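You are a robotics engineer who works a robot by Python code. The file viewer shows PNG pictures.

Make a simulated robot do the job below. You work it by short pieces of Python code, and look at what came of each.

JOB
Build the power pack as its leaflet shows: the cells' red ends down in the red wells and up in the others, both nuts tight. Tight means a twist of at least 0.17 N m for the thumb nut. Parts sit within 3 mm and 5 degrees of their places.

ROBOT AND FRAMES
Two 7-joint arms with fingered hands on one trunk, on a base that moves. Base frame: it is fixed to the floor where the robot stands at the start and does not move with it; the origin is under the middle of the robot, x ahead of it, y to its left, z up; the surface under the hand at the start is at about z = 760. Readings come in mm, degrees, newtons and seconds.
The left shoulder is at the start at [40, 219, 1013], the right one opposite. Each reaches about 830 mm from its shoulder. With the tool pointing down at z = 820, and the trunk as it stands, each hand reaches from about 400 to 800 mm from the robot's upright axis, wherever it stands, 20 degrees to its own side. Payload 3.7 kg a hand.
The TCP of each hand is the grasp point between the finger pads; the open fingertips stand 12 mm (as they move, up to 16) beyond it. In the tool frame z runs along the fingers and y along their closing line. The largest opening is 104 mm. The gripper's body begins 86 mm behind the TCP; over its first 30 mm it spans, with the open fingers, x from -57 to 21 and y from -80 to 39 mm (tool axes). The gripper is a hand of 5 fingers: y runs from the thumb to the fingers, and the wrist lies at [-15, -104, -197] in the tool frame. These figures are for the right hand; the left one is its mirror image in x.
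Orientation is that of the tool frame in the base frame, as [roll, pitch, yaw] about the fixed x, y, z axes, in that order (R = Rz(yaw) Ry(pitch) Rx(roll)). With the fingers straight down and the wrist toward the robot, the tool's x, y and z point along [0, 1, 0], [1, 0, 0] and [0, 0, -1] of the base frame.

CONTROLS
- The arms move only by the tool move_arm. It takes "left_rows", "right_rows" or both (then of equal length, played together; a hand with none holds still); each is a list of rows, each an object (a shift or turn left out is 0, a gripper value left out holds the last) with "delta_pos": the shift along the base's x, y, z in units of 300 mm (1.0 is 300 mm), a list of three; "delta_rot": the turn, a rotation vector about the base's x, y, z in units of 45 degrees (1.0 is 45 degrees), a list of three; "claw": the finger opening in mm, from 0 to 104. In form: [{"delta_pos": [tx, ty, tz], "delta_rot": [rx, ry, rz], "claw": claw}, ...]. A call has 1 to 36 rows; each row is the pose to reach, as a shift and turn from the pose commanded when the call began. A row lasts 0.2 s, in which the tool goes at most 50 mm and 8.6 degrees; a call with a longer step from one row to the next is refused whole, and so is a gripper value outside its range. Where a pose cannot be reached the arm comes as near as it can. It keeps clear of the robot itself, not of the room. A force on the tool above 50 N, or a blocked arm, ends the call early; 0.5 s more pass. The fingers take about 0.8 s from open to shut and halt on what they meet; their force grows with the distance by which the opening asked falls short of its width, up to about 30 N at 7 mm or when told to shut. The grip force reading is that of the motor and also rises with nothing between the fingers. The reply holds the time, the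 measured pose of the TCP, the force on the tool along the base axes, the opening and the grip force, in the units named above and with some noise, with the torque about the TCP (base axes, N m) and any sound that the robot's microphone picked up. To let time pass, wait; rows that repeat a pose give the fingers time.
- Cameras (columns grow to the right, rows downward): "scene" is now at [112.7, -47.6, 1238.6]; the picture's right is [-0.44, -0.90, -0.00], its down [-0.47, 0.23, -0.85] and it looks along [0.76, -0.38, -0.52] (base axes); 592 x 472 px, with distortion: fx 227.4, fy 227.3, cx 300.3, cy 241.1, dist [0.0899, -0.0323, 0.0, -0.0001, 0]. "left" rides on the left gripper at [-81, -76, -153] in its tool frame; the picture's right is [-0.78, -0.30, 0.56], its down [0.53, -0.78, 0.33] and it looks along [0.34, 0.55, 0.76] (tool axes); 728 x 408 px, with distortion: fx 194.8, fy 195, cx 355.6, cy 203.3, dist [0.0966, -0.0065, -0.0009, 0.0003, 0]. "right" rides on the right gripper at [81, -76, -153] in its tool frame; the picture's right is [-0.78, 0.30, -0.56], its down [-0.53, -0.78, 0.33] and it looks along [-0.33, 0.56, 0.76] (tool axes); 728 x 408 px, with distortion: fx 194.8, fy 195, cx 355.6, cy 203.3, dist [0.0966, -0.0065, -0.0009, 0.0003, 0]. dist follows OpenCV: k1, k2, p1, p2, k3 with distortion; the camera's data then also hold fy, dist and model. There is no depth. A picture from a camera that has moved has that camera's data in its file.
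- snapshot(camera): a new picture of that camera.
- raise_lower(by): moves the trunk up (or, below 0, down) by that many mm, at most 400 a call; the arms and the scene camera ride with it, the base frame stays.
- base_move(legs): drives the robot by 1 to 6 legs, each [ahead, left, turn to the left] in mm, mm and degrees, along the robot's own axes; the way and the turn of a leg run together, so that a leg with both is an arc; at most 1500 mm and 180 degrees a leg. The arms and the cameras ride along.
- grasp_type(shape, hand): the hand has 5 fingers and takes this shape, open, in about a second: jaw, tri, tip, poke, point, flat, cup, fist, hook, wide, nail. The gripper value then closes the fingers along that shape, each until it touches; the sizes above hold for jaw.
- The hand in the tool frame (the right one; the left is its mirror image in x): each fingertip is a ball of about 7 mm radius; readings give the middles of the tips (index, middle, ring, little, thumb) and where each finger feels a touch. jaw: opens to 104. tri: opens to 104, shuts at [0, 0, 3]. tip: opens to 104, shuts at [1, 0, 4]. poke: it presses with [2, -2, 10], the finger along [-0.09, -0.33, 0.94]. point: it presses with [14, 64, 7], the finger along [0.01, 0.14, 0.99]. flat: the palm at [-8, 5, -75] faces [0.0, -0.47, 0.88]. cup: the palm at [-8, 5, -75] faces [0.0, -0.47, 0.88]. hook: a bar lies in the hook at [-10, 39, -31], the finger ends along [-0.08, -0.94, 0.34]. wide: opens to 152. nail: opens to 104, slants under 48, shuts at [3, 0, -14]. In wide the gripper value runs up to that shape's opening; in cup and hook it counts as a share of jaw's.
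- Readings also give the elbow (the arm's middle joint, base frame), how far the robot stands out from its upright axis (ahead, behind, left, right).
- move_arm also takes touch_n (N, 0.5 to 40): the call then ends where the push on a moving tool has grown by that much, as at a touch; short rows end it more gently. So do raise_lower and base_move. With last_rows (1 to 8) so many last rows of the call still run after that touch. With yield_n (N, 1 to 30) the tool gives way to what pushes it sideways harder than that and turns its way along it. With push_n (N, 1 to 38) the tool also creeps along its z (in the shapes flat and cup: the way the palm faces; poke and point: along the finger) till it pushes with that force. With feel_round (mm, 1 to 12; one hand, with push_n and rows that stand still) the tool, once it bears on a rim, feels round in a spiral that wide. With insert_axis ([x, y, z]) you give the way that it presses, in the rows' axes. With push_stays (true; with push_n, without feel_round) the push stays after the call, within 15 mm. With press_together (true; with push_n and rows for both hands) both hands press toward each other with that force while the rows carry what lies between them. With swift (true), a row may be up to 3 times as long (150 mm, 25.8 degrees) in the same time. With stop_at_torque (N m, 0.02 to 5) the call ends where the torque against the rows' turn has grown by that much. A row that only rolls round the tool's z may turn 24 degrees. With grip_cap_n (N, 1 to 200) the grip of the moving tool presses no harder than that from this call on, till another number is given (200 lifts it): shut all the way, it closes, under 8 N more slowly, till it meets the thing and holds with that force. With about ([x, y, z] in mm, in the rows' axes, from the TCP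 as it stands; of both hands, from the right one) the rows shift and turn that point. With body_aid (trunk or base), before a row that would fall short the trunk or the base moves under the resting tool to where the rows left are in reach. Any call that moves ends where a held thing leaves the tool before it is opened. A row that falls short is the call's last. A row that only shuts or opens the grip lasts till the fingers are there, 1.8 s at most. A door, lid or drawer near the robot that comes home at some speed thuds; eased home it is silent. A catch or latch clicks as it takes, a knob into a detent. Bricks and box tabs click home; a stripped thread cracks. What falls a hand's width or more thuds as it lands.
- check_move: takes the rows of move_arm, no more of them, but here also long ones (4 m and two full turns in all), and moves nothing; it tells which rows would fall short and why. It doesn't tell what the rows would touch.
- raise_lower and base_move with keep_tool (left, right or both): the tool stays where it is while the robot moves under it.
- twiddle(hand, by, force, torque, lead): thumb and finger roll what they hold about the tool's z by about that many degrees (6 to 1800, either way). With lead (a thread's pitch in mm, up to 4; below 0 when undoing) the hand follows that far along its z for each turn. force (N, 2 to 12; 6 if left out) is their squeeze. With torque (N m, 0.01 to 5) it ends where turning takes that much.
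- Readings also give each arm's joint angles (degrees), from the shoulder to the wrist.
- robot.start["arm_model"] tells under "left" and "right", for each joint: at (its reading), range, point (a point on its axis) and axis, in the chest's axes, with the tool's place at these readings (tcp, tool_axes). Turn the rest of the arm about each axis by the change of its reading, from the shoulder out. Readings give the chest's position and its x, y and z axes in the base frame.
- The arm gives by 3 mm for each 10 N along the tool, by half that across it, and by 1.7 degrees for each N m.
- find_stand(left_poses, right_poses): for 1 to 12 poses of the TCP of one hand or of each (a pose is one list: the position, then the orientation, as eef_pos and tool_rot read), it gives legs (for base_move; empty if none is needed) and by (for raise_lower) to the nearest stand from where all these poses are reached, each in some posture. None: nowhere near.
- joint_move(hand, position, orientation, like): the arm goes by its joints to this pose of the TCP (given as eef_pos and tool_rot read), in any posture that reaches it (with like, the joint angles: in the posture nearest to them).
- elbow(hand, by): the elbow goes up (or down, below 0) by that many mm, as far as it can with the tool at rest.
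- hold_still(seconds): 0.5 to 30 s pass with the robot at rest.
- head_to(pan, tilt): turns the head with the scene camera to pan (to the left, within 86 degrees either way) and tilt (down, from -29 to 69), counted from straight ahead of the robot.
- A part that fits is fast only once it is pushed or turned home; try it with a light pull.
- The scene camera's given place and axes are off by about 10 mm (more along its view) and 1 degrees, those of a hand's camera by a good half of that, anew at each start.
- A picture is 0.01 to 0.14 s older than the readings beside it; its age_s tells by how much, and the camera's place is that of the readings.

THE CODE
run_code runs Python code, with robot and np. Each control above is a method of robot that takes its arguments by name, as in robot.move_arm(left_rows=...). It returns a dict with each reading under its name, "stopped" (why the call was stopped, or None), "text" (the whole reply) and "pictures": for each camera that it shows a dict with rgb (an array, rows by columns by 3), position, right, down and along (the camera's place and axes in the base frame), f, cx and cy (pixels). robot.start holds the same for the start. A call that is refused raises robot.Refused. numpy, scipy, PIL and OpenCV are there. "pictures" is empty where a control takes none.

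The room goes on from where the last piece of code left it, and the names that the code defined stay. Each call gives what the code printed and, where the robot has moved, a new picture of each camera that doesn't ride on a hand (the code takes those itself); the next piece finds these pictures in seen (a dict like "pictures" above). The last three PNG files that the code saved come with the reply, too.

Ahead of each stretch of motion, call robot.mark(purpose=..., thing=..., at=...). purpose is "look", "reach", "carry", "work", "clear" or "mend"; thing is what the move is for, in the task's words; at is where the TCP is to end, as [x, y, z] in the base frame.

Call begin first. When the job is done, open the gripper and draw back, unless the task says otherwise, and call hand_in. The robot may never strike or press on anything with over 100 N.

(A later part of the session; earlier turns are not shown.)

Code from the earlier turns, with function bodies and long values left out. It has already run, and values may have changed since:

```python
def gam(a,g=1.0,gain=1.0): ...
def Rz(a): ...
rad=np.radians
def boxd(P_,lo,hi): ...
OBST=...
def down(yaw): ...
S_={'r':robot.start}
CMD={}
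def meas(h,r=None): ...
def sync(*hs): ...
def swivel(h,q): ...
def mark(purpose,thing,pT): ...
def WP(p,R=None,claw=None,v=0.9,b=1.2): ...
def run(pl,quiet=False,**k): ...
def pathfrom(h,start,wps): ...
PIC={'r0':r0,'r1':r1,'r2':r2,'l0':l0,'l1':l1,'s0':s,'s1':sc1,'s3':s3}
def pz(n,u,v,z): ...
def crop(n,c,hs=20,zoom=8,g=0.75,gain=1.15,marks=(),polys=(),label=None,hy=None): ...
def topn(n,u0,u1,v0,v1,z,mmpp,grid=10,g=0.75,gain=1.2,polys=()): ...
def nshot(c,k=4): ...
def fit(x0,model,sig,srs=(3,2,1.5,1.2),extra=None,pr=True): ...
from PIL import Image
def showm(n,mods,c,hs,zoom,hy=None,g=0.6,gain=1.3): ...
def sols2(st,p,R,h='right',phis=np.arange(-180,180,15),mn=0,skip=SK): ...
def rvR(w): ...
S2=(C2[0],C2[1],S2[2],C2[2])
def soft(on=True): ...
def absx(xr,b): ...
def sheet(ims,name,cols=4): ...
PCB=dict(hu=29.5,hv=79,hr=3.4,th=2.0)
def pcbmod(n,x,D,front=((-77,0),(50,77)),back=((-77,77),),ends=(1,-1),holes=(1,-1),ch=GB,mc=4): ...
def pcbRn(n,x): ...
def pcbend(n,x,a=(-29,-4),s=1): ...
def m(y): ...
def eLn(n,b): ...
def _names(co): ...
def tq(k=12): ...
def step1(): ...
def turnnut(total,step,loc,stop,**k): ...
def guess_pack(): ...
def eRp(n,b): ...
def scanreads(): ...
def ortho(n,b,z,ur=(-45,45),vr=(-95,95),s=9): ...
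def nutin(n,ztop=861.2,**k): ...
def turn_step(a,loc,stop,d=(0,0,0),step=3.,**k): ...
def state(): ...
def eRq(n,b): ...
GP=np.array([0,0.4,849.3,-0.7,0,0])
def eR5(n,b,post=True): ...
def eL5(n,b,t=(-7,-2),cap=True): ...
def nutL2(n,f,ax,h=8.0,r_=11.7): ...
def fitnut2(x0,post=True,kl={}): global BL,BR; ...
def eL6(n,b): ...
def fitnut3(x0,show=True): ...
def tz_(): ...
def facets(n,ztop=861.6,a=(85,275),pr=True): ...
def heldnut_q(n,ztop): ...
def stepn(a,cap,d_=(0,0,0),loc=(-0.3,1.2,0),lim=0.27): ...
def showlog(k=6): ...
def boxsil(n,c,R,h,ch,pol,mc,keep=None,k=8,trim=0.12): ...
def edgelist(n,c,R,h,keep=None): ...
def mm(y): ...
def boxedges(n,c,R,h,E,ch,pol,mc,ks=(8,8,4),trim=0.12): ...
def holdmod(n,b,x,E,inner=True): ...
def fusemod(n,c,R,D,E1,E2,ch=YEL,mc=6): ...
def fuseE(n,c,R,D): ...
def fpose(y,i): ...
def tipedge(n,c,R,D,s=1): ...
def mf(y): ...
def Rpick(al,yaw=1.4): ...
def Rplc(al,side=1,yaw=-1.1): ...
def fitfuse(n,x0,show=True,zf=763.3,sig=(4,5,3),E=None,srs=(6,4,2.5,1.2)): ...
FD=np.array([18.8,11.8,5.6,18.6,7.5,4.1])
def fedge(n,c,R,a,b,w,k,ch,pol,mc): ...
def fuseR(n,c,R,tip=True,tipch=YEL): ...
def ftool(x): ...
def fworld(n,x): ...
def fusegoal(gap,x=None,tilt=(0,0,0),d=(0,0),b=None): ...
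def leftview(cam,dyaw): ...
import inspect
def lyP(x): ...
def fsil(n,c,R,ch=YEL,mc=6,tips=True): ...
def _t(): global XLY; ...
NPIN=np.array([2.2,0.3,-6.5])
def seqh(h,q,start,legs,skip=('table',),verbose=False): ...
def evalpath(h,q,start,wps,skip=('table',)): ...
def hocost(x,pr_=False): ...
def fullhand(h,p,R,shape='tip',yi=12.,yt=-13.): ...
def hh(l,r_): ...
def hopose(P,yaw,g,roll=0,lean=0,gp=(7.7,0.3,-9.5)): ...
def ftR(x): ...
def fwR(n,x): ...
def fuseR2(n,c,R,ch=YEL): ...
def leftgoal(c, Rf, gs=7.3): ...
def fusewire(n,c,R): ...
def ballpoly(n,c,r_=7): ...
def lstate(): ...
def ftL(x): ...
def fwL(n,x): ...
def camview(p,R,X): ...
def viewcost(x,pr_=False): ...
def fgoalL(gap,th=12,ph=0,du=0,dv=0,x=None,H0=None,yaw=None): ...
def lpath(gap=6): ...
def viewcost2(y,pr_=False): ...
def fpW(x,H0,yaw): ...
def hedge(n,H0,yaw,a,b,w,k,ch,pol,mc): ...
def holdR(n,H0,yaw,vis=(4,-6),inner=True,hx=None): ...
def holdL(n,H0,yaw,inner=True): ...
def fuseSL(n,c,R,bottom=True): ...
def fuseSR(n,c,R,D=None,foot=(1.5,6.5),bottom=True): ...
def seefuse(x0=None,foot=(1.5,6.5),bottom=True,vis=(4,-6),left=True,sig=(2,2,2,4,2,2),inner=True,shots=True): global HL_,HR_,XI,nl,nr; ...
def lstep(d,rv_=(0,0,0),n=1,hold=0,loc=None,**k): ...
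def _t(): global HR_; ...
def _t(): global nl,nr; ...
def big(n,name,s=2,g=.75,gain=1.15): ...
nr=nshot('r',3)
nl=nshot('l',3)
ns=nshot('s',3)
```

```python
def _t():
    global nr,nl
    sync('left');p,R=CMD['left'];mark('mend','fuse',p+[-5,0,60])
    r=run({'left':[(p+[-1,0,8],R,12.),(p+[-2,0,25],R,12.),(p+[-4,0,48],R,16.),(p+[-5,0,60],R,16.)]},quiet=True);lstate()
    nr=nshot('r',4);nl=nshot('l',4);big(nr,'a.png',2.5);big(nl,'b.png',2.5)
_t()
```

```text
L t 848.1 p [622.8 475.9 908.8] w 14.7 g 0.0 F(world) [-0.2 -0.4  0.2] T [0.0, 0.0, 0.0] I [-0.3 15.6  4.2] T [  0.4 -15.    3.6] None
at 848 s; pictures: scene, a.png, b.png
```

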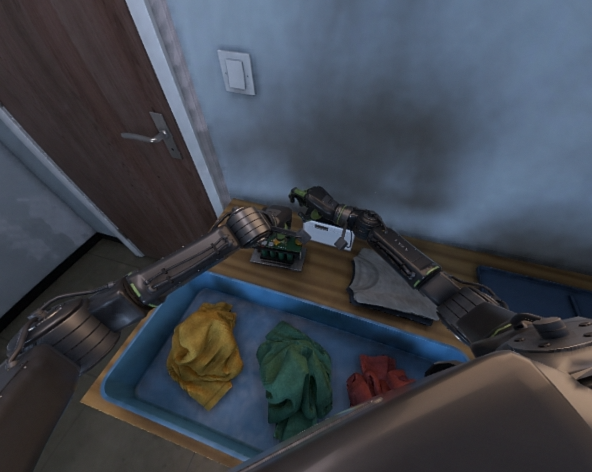

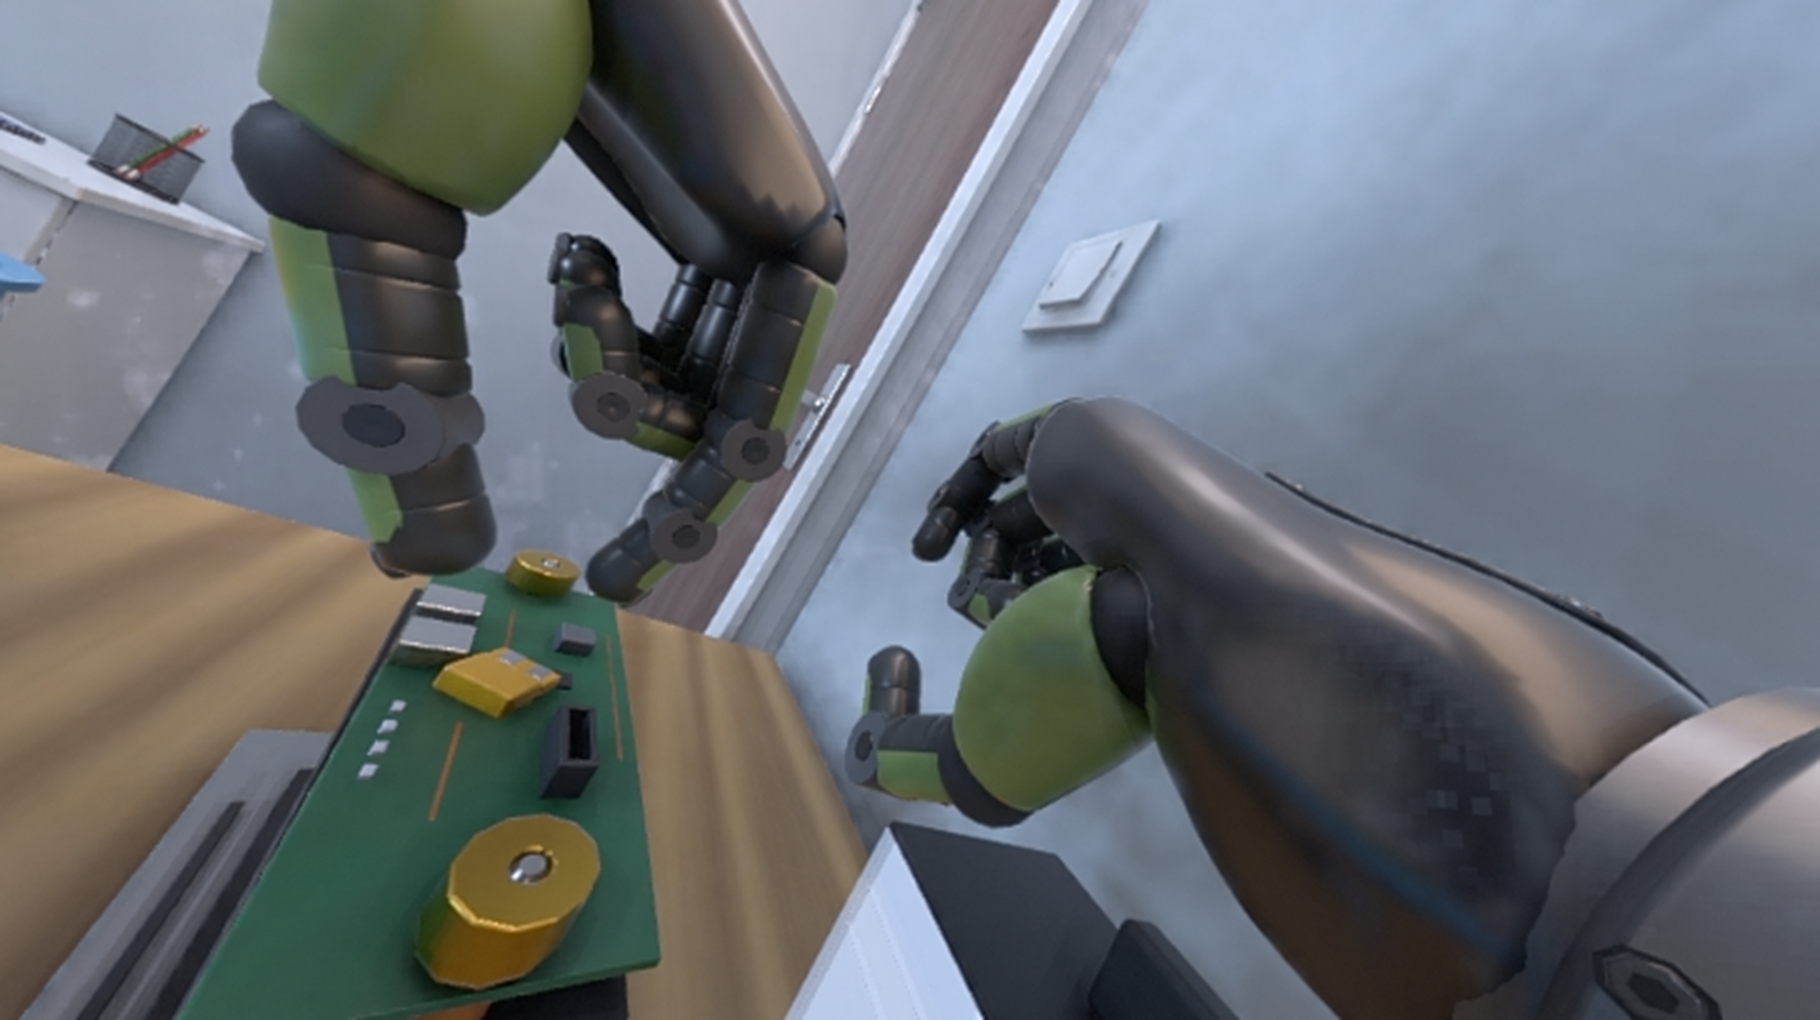

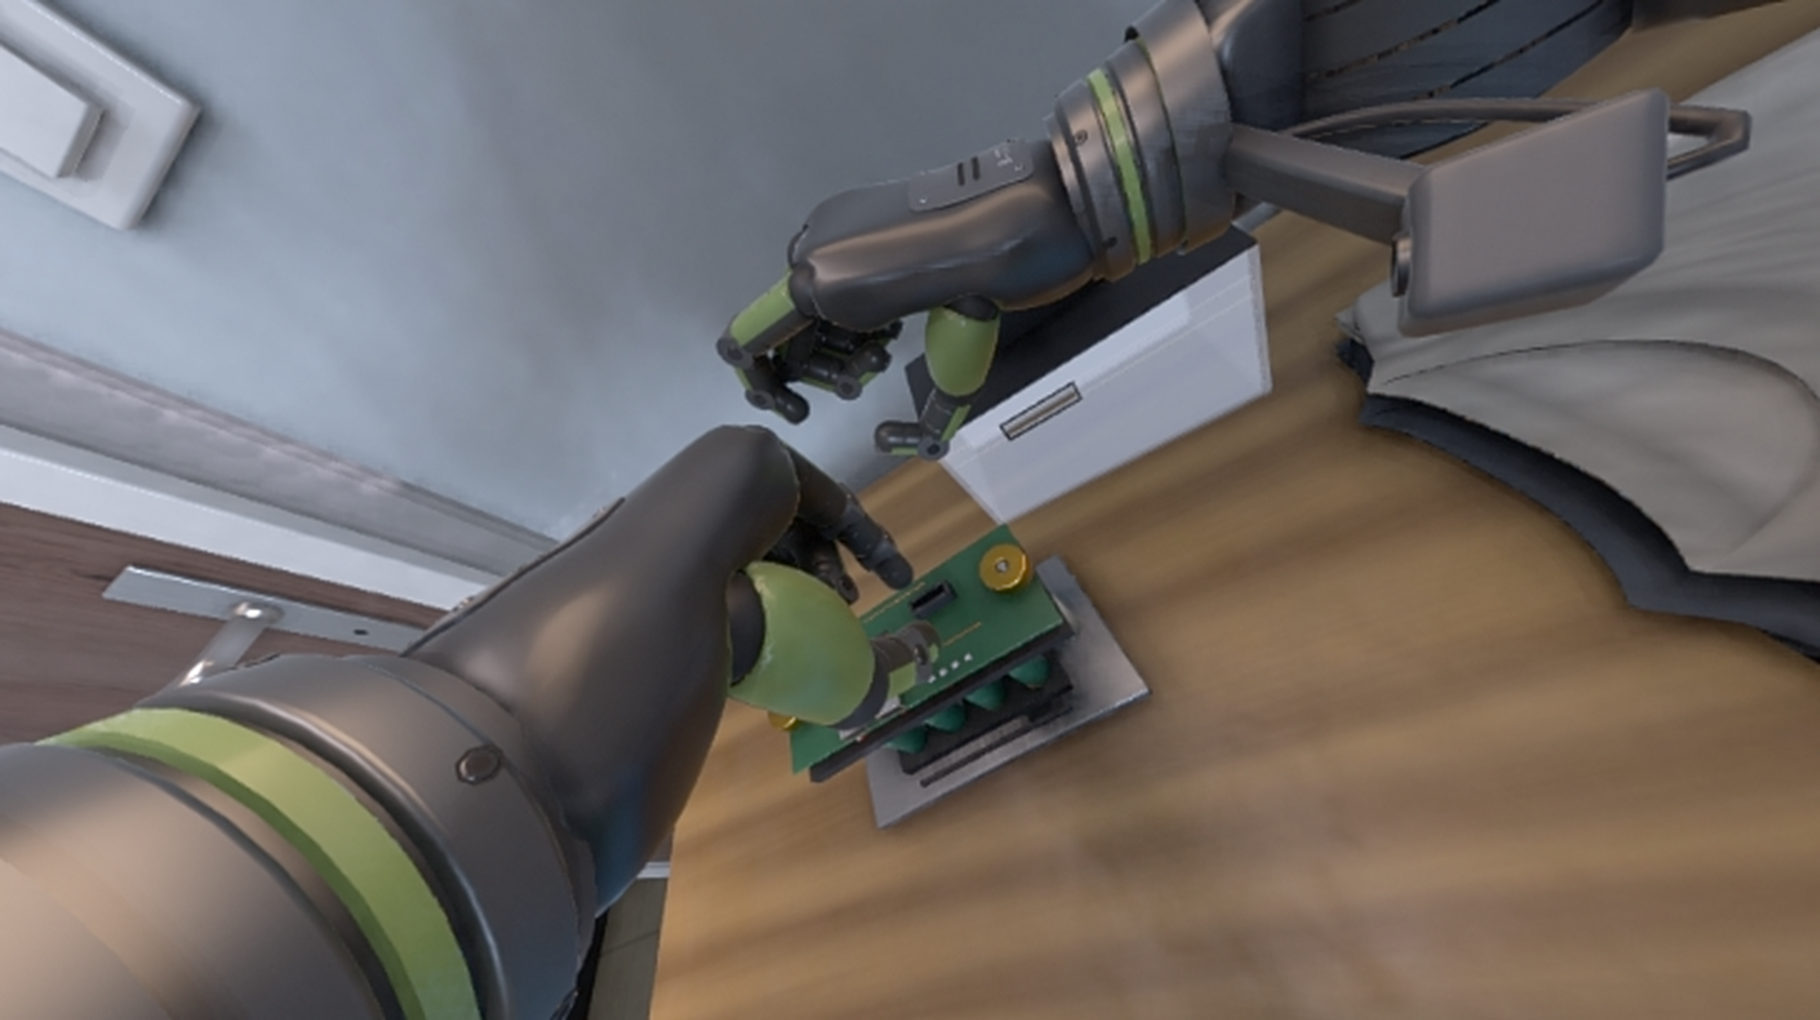

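```python
sync()
def _t():
    sheet([topn(nr,580,700,420,600,849.4,0.16),topn(nl,580,700,420,600,849.4,0.16)],'a.png',1)
    sheet([crop(nr,(200,272),40,20,g=.6,gain=1.3,hy=28)],'b.png',1)
_t()
```

```text
at 848 s; pictures: a.png, b.png
```

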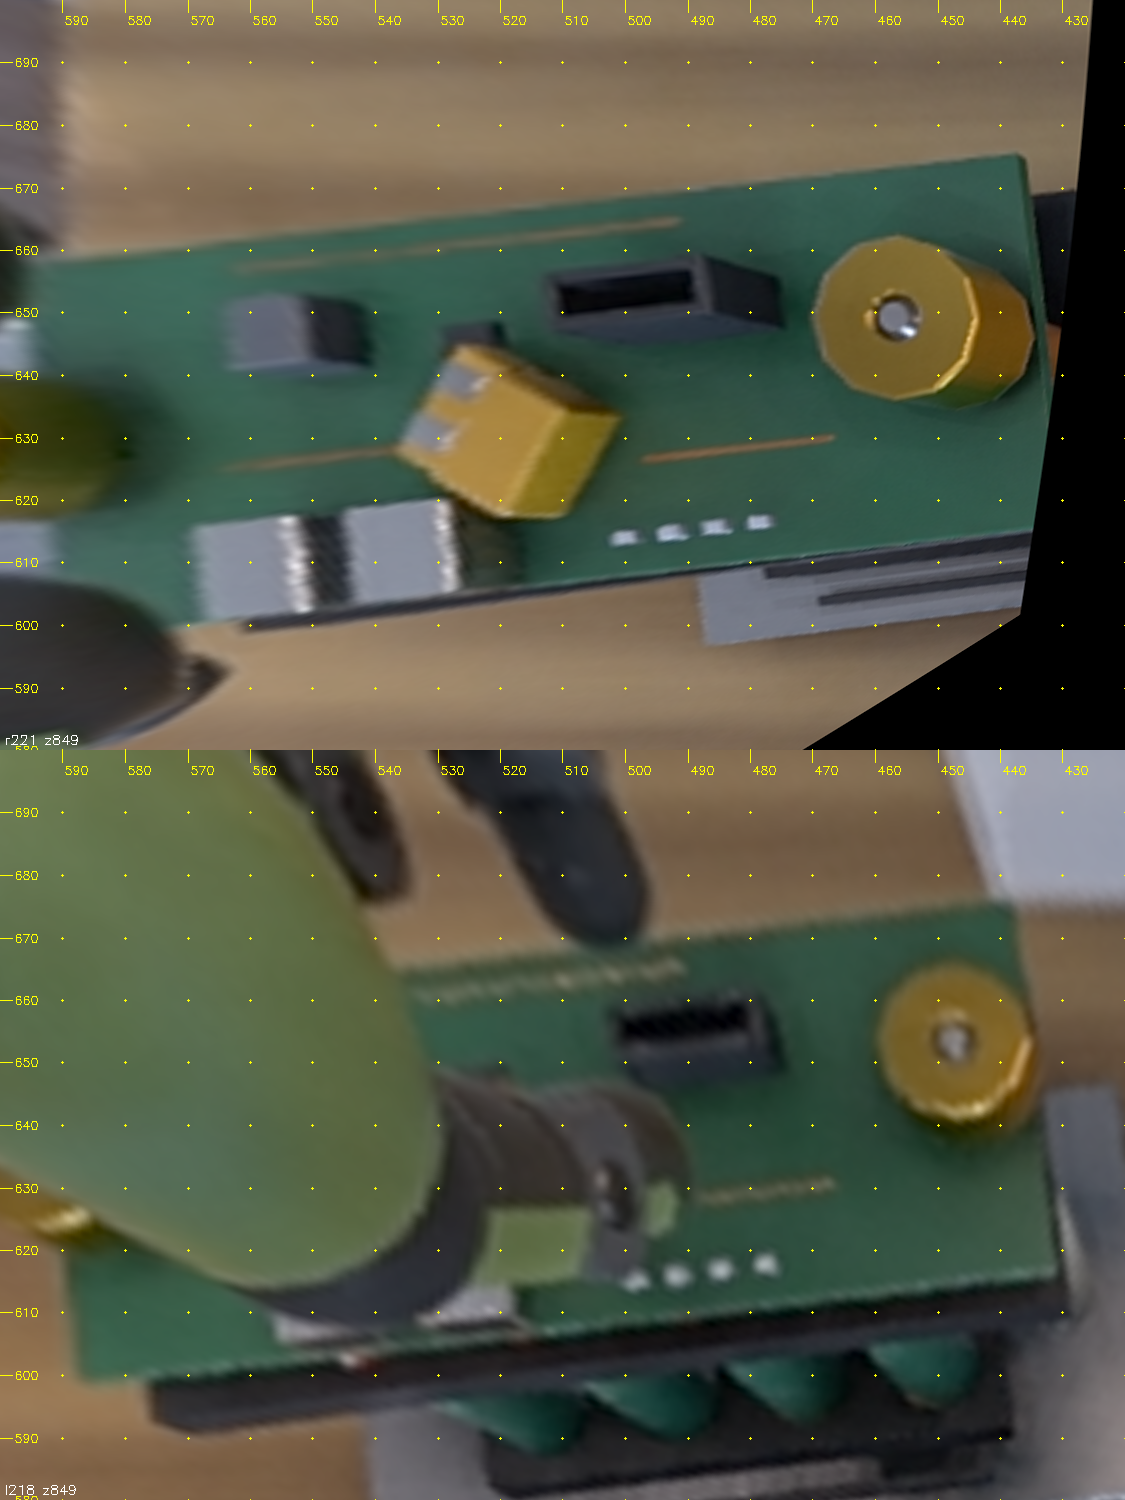

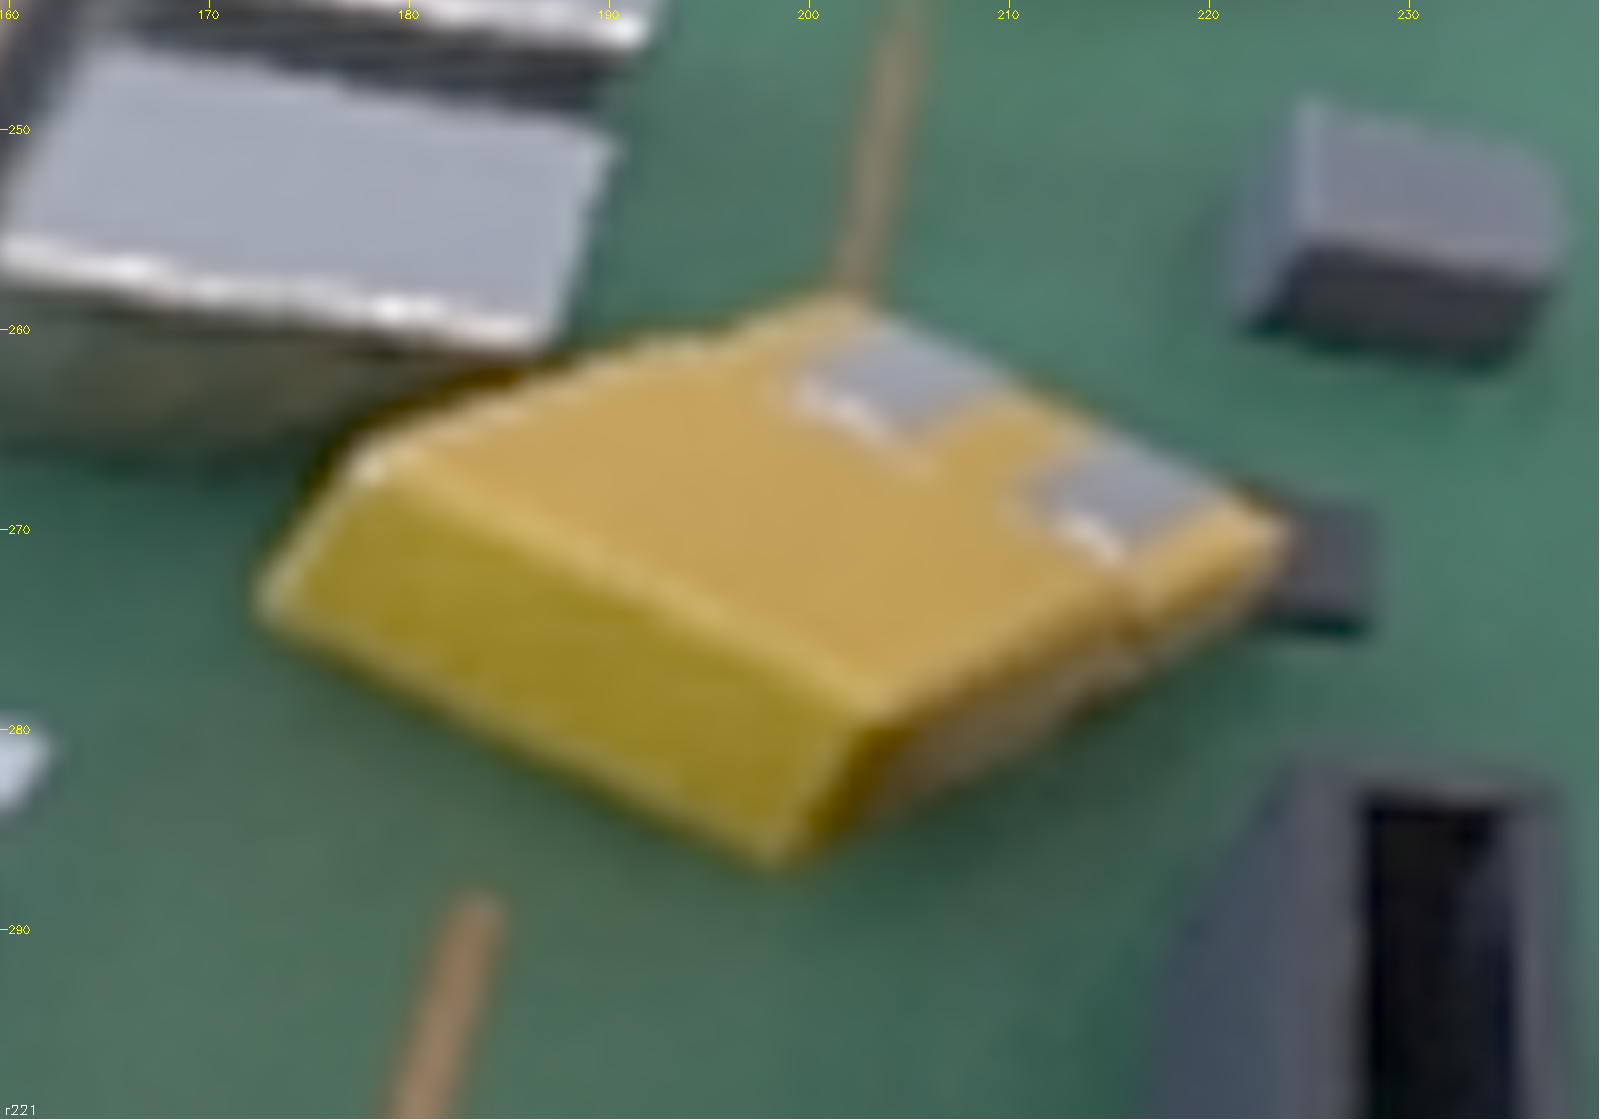

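```python
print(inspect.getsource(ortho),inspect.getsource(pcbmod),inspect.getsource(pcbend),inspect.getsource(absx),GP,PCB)
def _t():
    global HR_,XLY
    HR_=fit([652,487,857.8,5.5],lambda x:holdR(nr,x[:3],x[3],vis=(7,8)),[3,3,.6,2],srs=(8,5,3,1.5))
    x0=[631.4,516.1,852.9,149,0,0];Er=fuseE(nr,*lyP(x0),FD);print(Er,lyP(x0)[1].round(2))
    m_=lambda x:fusemod(nr,*lyP(x),FD,*Er)
    x=fit(x0,m_,[3,3,.5,5,1,1],srs=(6,4,2.5,1.5));XLY=x
    sheet([showm(nr,m_(x)+holdR(nr,HR_[:3],HR_[3],vis=(7,8)),(205,288),45,18)],'a.png',1)
_t()
```

```text
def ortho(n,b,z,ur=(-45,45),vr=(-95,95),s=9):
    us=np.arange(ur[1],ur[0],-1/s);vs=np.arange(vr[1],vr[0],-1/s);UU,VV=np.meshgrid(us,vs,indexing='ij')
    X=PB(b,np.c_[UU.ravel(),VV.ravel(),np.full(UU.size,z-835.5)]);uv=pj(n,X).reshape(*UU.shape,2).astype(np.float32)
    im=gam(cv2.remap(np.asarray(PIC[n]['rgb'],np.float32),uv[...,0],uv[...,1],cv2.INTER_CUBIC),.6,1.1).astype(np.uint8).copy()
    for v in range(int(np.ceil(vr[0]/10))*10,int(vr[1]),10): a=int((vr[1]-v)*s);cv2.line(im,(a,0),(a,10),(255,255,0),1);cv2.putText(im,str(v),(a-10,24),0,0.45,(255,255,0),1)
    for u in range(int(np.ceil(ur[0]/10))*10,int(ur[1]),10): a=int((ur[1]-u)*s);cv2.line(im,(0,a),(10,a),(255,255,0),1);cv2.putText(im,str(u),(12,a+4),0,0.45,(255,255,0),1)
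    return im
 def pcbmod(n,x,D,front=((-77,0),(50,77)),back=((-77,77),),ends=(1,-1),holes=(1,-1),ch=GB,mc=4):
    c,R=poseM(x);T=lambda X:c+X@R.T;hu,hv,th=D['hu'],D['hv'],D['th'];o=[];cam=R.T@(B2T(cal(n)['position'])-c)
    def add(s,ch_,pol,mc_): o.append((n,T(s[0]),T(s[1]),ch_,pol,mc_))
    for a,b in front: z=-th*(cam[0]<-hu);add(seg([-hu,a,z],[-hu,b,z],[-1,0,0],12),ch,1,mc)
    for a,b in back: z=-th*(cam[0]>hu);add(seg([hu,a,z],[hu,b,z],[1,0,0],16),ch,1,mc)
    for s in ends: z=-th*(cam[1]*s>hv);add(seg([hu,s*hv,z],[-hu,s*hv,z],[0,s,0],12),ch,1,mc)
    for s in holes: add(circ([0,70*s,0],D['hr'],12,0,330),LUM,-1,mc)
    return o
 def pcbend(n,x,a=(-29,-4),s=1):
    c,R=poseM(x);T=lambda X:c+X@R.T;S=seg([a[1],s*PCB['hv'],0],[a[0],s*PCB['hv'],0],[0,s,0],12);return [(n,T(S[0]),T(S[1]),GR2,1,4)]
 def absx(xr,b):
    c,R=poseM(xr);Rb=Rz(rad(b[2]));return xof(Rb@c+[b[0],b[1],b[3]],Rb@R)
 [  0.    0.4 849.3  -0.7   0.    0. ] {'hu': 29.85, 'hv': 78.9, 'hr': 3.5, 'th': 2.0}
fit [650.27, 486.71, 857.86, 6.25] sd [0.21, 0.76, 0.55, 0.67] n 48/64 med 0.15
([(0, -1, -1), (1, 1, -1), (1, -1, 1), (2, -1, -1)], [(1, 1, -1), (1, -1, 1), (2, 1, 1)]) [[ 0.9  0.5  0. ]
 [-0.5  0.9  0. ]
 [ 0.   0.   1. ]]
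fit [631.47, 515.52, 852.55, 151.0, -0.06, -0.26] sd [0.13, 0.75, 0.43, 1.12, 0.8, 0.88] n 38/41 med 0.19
at 848 s; pictures: a.png
```

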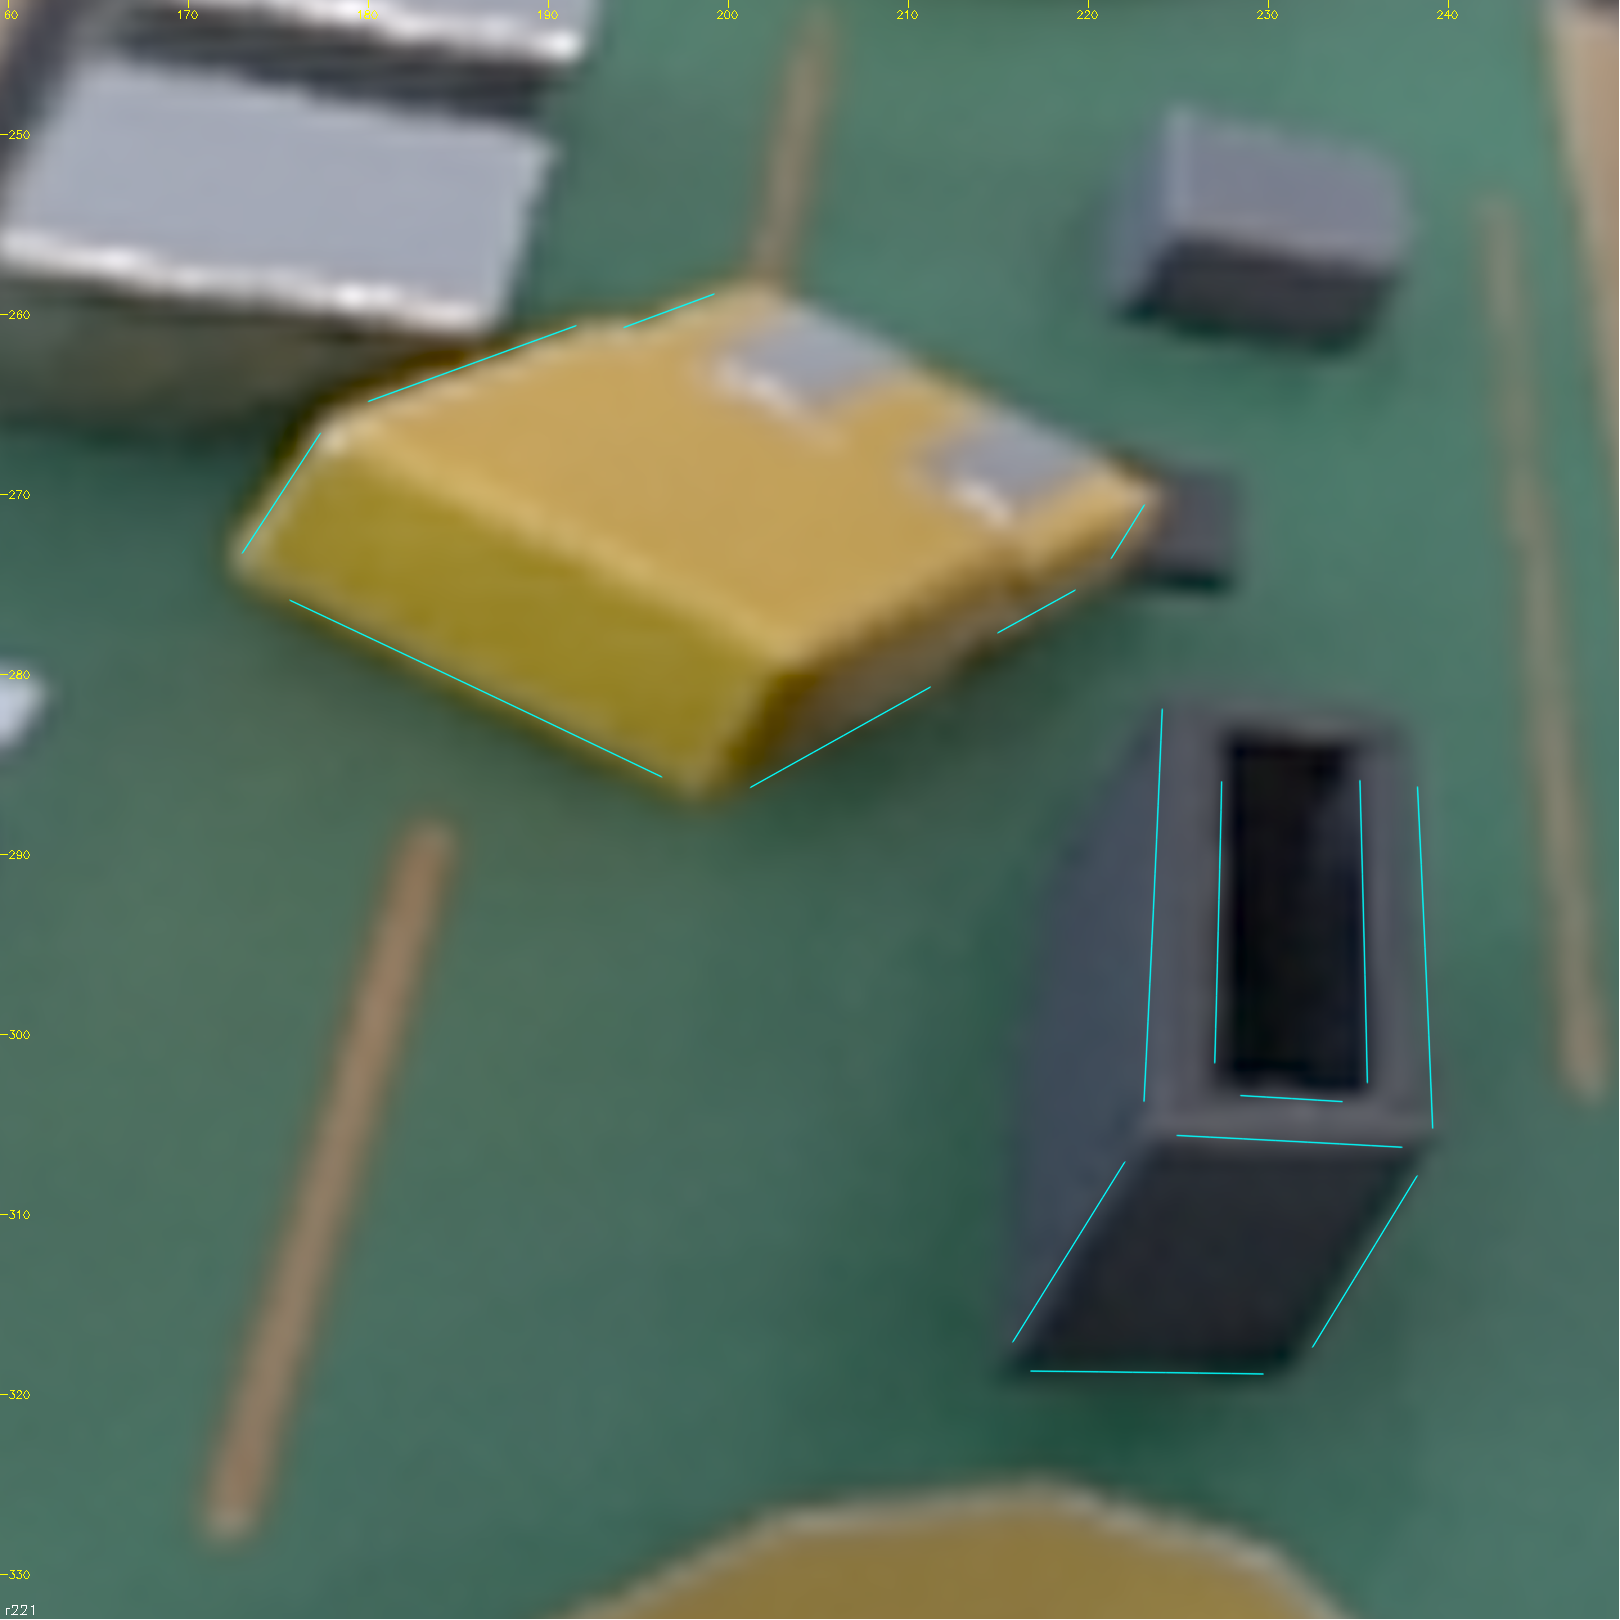

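```python
BR=np.array([636.8,513.0,6.95,0.])
def loc_(X): return Rz(rad(-BR[2]))@(np.array(X,float)-[BR[0],BR[1],849.4])
def wld(X): return np.array([BR[0],BR[1],849.4])+Rz(rad(BR[2]))@np.array(X,float)
def _t():
    print('port bottom',[loc_(pz(nr,u,v,849.4)) for u,v in [(160,265.7),(172,266.5)]])
    for h in (5,6,7,8): print(h,'port top',[loc_(pz(nr,u,v,849.4+h)) for u,v in [(187,261),(160,256.8),(190.5,251),(191.8,245.5)]])
    print('coil bottom',[loc_(pz(nr,u,v,849.4)) for u,v in [(221.7,260),(234.5,262)]])
    for h in (3,4,5,6): print(h,'coil top',[loc_(pz(nr,u,v,849.4+h)) for u,v in [(225,255.7),(237.5,257.3),(225,248.7)]])
    print('chip',[loc_(pz(nr,u,v,849.4)) for u,v in [(228,275.5)]],[loc_(pz(nr,u,v,850.6)) for u,v in [(228.3,274),(228.3,269)]])
    c,R=lyP(XLY);print('fuse',loc_(c),[loc_(c+R@[a,b,0])[:2] for a,b in [(9.45,-11.8),(-9.45,-11.8),(-9.45,7.5),(9.45,7.5)]])
    sheet([ortho(nr,BR,849.4,(-35,35),(-60,60),12),ortho(nr,BR,855.8,(-35,35),(-60,60),12)],'a.png',1)
_t()
```

```text
port bottom [array([-26.9,   7. ,   0. ]), array([-21.1,   7.8,   0. ])]
5 port top [array([-15.5,   8.5,   5. ]), array([-29.3,   8.8,   5. ]), array([-15.2,  23.3,   5. ]), array([-15.3,  32.4,   5. ])]
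6 port top [array([-15.7,   6.7,   6. ]), array([-29.4,   7. ,   6. ]), array([-15.4,  21.4,   6. ]), array([-15.5,  30.3,   6. ])]
7 port top [array([-16. ,   4.9,   7. ]), array([-29.5,   5.2,   7. ]), array([-15.6,  19.4,   7. ]), array([-15.8,  28.3,   7. ])]
8 port top [array([-16.2,   3.1,   8. ]), array([-29.6,   3.4,   8. ]), array([-15.9,  17.5,   8. ]), array([-16. ,  26.3,   8. ])]
coil bottom [array([ 7.9, 27.3,  0. ]), array([18. , 27.7,  0. ])]
3 coil top [array([ 9. , 29.8,  3. ]), array([19.1, 31.2,  3. ]), array([ 9. , 42.8,  3. ])]
4 coil top [array([ 8.5, 27.8,  4. ]), array([18.5, 29.2,  4. ]), array([ 8.5, 40.7,  4. ])]
5 coil top [array([ 8. , 25.9,  5. ]), array([17.9, 27.2,  5. ]), array([ 8. , 38.6,  5. ])]
6 coil top [array([ 7.5, 23.9,  6. ]), array([17.3, 25.3,  6. ]), array([ 7.5, 36.5,  6. ])]
chip [array([12.6,  5.5,  0. ])] [array([12.2,  5.6,  1.2]), array([12.3, 12.7,  1.2])]
fuse [-5.   3.1  3.2] [array([ -4.3, -12. ]), array([-19.6,  -0.9]), array([-8.2, 14.8]), array([7.1, 3.7])]
at 848 s; pictures: a.png
```

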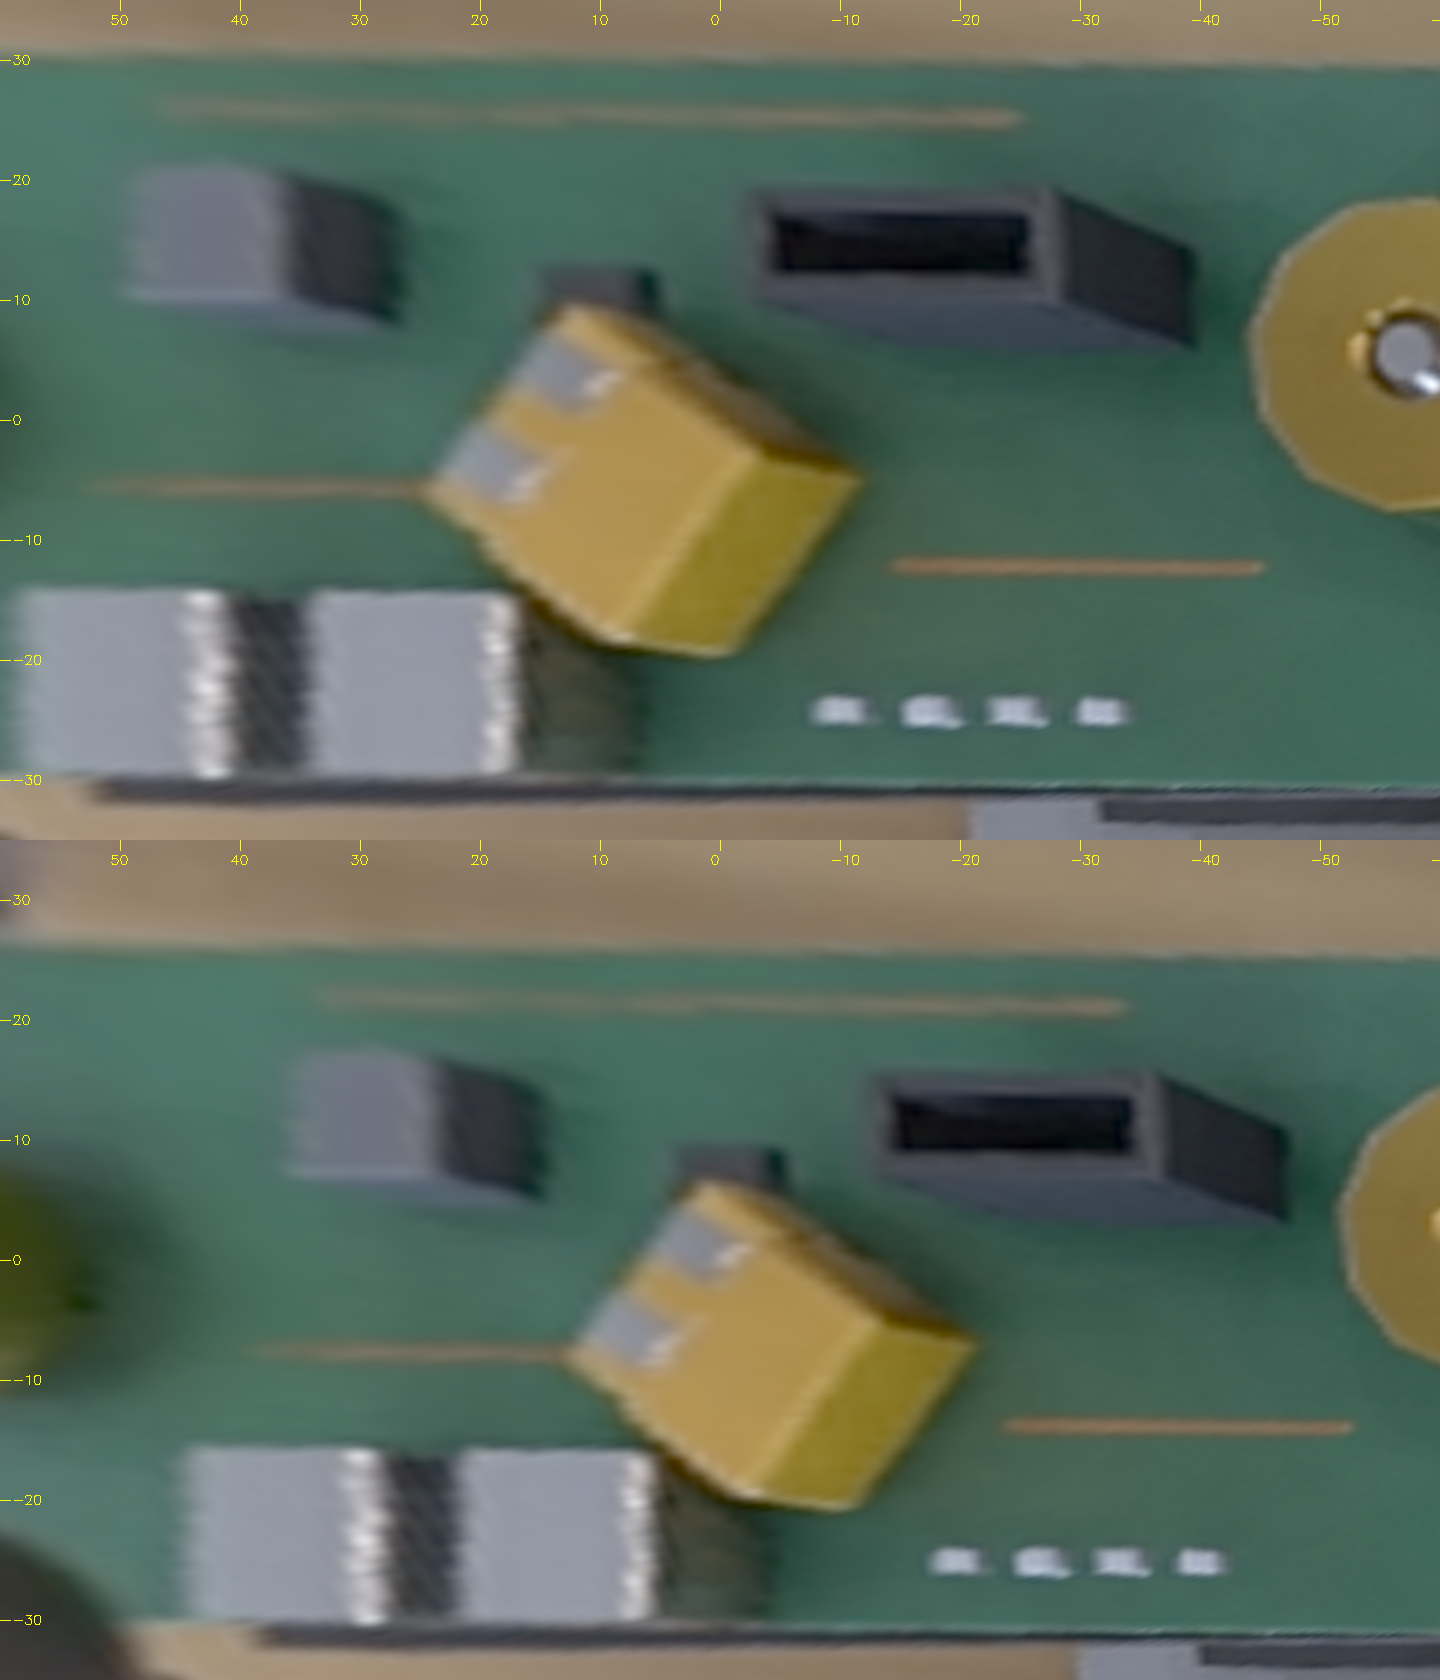

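```python
OBST['pack']=([585,418,700],[690,608,862])
def _t():
    soft(False);c=wld([-6.25,1.4,0]);c2=wld([-6.6,-4,0])
    T_=lambda c,yaw,h:(c+[0,0,h]-down(yaw)@NPIN,down(yaw))
    for y in (-1,49,97): print('yaw',y);sols2(S2,*T_(c,y,0),phis=np.arange(20,181,20),skip=('table','pack'))
    legs=[('to',[WP([680,505,915],rvR([20,-3,0])@down(60)),WP(*T_(c,49,14))]),('down',[WP(*T_(c,49,1))]),('turn',[WP(*T_(c2,-1,1))]),('up',[WP(*T_(c2,-1,16))]),('turn',[WP(*T_(c2,97,16))]),('down',[WP(*T_(c2,97,0))])]
    for s_ in (False,True): soft(s_);seqh('right',None,CMD['right'],legs,skip=('table','pack'))
    soft(False)
_t()
```

```text
yaw -1
   phi 20 [30, 3, -34, 87, -17, -99, 67] 13 bin5 m 16
   phi 20 [30, 3, -34, 87, 163, 99, -113] 13 bin5 m 1
   phi 40 [39, 13, -50, 87, 0, -101, 82] 50 bin5 m 14
   phi 60 [51, 20, -68, 87, 16, -99, 96] 96 bin14 m 16
   phi 60 [51, 20, -68, 87, -164, 99, -84] 96 bin14 m 0
   phi 80 [65, 22, -88, 87, 32, -93, 109] 96 bin14 m 22
   phi 80 [65, 22, -88, 87, -148, 93, -71] 96 bin14 m 16
   phi 100 [79, 20, -109, 87, 45, -84, 120] 96 bin14 m 31
   phi 100 [79, 20, -109, 87, -135, 84, -60] 96 bin14 m 29
   phi 120 [91, 14, -127, 87, 58, -73, 129] 96 bin14 m 20
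   phi 120 [91, 14, -127, 87, -122, 73, -51] 96 bin14 m 20
   phi 140 [100, 5, -144, 87, 69, -60, 136] 96 bin14 m 3
   phi 140 [100, 5, -144, 87, -111, 60, -44] 96 bin14 m 3
yaw 49
   phi 40 [31, 23, -39, 96, 18, -74, 31] 42 bin5 m 41
   phi 40 [31, 23, -39, 96, -162, 74, -149] 42 bin5 m 2
   phi 60 [43, 32, -59, 96, 26, -68, 46] 90 cover15 m 47
   phi 60 [43, 32, -59, 96, -154, 68, -134] 90 cover15 m 10
   phi 80 [60, 37, -83, 96, 33, -60, 61] 90 cover15 m 48
   phi 80 [60, 37, -83, 96, -147, 60, -119] 90 cover15 m 17
   phi 100 [77, 36, -107, 96, 37, -51, 76] 90 cover15 m 40
   phi 100 [77, 36, -107, 96, -143, 51, -104] 90 cover15 m 21
   phi 120 [92, 29, -129, 96, 38, -42, 93] 90 cover15 m 18
   phi 120 [92, 29, -129, 96, -142, 42, -87] 90 cover15 m 18
yaw 97
   phi 20 [31, 12, -16, 82, 44, -80, -41] 24 bin5 m 35
   phi 20 [31, 12, -16, 82, -136, 80, 139] 24 bin5 m 28
   phi 40 [36, 24, -33, 82, 57, -70, -32] 67 bin5 m 45
   phi 40 [36, 24, -33, 82, -123, 70, 148] 67 bin5 m 24
   phi 60 [46, 33, -54, 82, 68, -58, -25] 82 cover14 m 56
   phi 60 [46, 33, -54, 82, -112, 58, 155] 82 cover14 m 17
   phi 80 [60, 38, -77, 82, 80, -45, -20] 82 cover14 m 61
   phi 80 [60, 38, -77, 82, -100, 45, 160] 82 cover14 m 12
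   phi 100 [76, 38, -103, 82, 94, -31, -19] 82 cover14 m 44
   phi 100 [76, 38, -103, 82, -86, 31, 161] 82 cover14 m 11
   phi 120 [90, 33, -127, 82, 116, -18, -27] 82 cover14 m 20
   phi 120 [90, 33, -127, 82, -64, 18, 153] 82 cover14 m 19
   phi 140 [100, 24, -147, 82, -3, 10, 106] 82 cover14 m 0
to       sim right 10 rows: clr 42 handle14 @0 lim 10@9 err 0.1 dq 34 end [99, 25, -137, 97, 40, -38, 100] phi 128
down     sim right 2 rows: clr 90 cover15 @1 lim 10@0 err 0.1 dq 1 end [97, 25, -137, 96, 38, -38, 101] phi 128
turn     sim right 9 rows: clr 90 cover15 @0 lim 11@0 err 0.1 dq 6 end [91, 15, -127, 88, 57, -73, 130] phi 120
up       sim right 2 rows: clr 102 bin14 @0 lim 20@0 err 0.1 dq 1 end [93, 16, -127, 90, 58, -74, 129] phi 120
turn     sim right 15 rows: clr 90 cover15 @14 lim 1@11 err 0.1 dq 57 end [90, 36, -123, 84, 110, -22, -23] phi 116
down     sim right 2 rows: clr 81 cover15 @1 lim 24@0 err 0.1 dq 1 end [88, 35, -123, 83, 110, -21, -24] phi 116
to       sim right 10 rows: clr 42 handle14 @0 lim 3@9 err 0.1 dq 34 end [99, 25, -137, 97, 40, -38, 100] phi 128
down     sim right 2 rows: clr 90 cover15 @1 lim 3@0 err 0.1 dq 1 end [97, 25, -137, 96, 38, -38, 101] phi 128
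turn     sim right 9 rows: clr 90 cover15 @0 lim 4@0 err 0.1 dq 6 end [91, 15, -127, 88, 57, -73, 130] phi 120
up       sim right 2 rows: clr 102 bin14 @0 lim 14@0 err 0.1 dq 1 end [93, 16, -127, 90, 58, -74, 129] phi 120
turn     sim right 15 rows: clr 90 cover15 @14 lim 1@11 err 0.1 dq 41 end [90, 36, -122, 84, 109, -22, -22] phi 116
down     sim right 2 rows: clr 81 cover15 @1 lim 19@0 err 0.1 dq 1 end [87, 35, -122, 83, 109, -21, -24] phi 116
at 848 s; pictures: none, as the robot has not moved
```

```python
CF1=wld([-6.25,1.4,0]);CF2=wld([-6.6,-4,0])
def nailT(c,yaw,h): return (np.array(c)+[0,0,h]-down(yaw)@NPIN,down(yaw))
def appcost(y,pr_=False):
    wps=[WP(y[:3],rvR([y[4],y[5],0])@down(y[3])),WP(nailT(CF1,49,30)[0],down(49),b=.5),WP(*nailT(CF1,49,14))]
    a=evalpath('right',S_['r']['right_joint angles'],CMD['right'],wps,('table','pack'))
    ps=pathfrom('right',CMD['right'],wps);ob=min(min((boxd(Hh[1],*OBST[k])-Hh[2]).min() for k in('cover','handle','pack')) for Hh in [fullhand('right',p,R,'nail',23,-24) for p,R,_ in ps[:-2]])
    ph=swivel('right',a['q']);cost=0.4*a['n']+0.3*max(0,33-a['clr'])+0.4*max(0,22-ob)+0.3*np.maximum(0,a['dq']-14).sum()+0.15*max(0,abs(ph-68)-8)+a['er']+0.1*max(0,abs(a['q'][4]-28)-30)
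    if pr_: print('  n',a['n'],'clr %.0f ob %.0f phi %.0f dq %.0f'%(a['clr'],ob,ph,a['dq'].max()),np.round(a['q']).astype(int).tolist());return wps
    return cost
def opt(f,x,sig,it=200,seed=0,pm=.5):
    rng=np.random.default_rng(seed);x=np.array(x,float);cb=f(x);s=1
    for i in range(it):
        y=x+rng.normal(size=len(x))*sig*s*(rng.random(len(x))<pm);c=f(y)
        if c<cb: x,cb=y,c;s=min(2,s*1.3)
        else: s=max(.25,s*.96)
    print(round(cb,1),np.round(x).tolist());f(x,True);return x,cb
def _t():
    global AP,QPK
    o=[opt(appcost,x,[12,12,12,10,10,10],150) for x in ([680,505,915,60,20,-3],[680,505,915,85,25,10],[690,500,915,50,35,10])];AP=min(o,key=lambda a:a[1])[0]
    legs=[('to',appcost(AP,True)),('down',[WP(*nailT(CF1,49,1))]),('turn',[WP(*nailT(CF2,-1,1))]),('up',[WP(*nailT(CF2,-1,16))]),('turn',[WP(*nailT(CF2,97,16))]),('down',[WP(*nailT(CF2,97,0))])]
    QPK,_=seqh('right',None,CMD['right'],legs,skip=('table','pack'))
_t()
```

```text
5.3 [630.0, 467.0, 944.0, 45.0, 52.0, -7.0]
  n 13 clr 35 ob 24 phi 76 dq 14 [58, 37, -78, 97, 33, -63, 58]
18.4 [687.0, 503.0, 917.0, 85.0, 21.0, 9.0]
  n 13 clr 40 ob 23 phi 86 dq 16 [52, 47, -78, 84, -68, 18, 154]
5.5 [623.0, 515.0, 928.0, 43.0, 51.0, -7.0]
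  n 13 clr 34 ob 23 phi 77 dq 14 [58, 37, -78, 97, 33, -63, 59]
  n 13 clr 35 ob 24 phi 76 dq 14 [58, 37, -78, 97, 33, -63, 58]
to       sim right 13 rows: clr 35 bin5 @0 lim 28@5 err 0.1 dq 14 end [58, 37, -78, 97, 33, -63, 58] phi 76
down     sim right 2 rows: clr 90 cover15 @1 lim 47@0 err 0.1 dq 1 end [57, 36, -78, 96, 32, -62, 58] phi 76
turn     sim right 9 rows: clr 90 cover15 @0 lim 17@8 err 0.1 dq 7 end [53, 21, -72, 88, 19, -98, 99] phi 64
up       sim right 2 rows: clr 102 bin14 @0 lim 15@1 err 0.1 dq 1 end [54, 22, -71, 90, 20, -100, 98] phi 64
turn     sim right 15 rows: clr 90 cover15 @14 lim 16@0 err 0.1 dq 14 end [65, 40, -82, 84, 83, -44, -18] phi 84
down     sim right 2 rows: clr 81 cover15 @1 lim 60@0 err 0.1 dq 1 end [63, 40, -83, 83, 83, -42, -20] phi 84
at 848 s; pictures: none, as the robot has not moved
```

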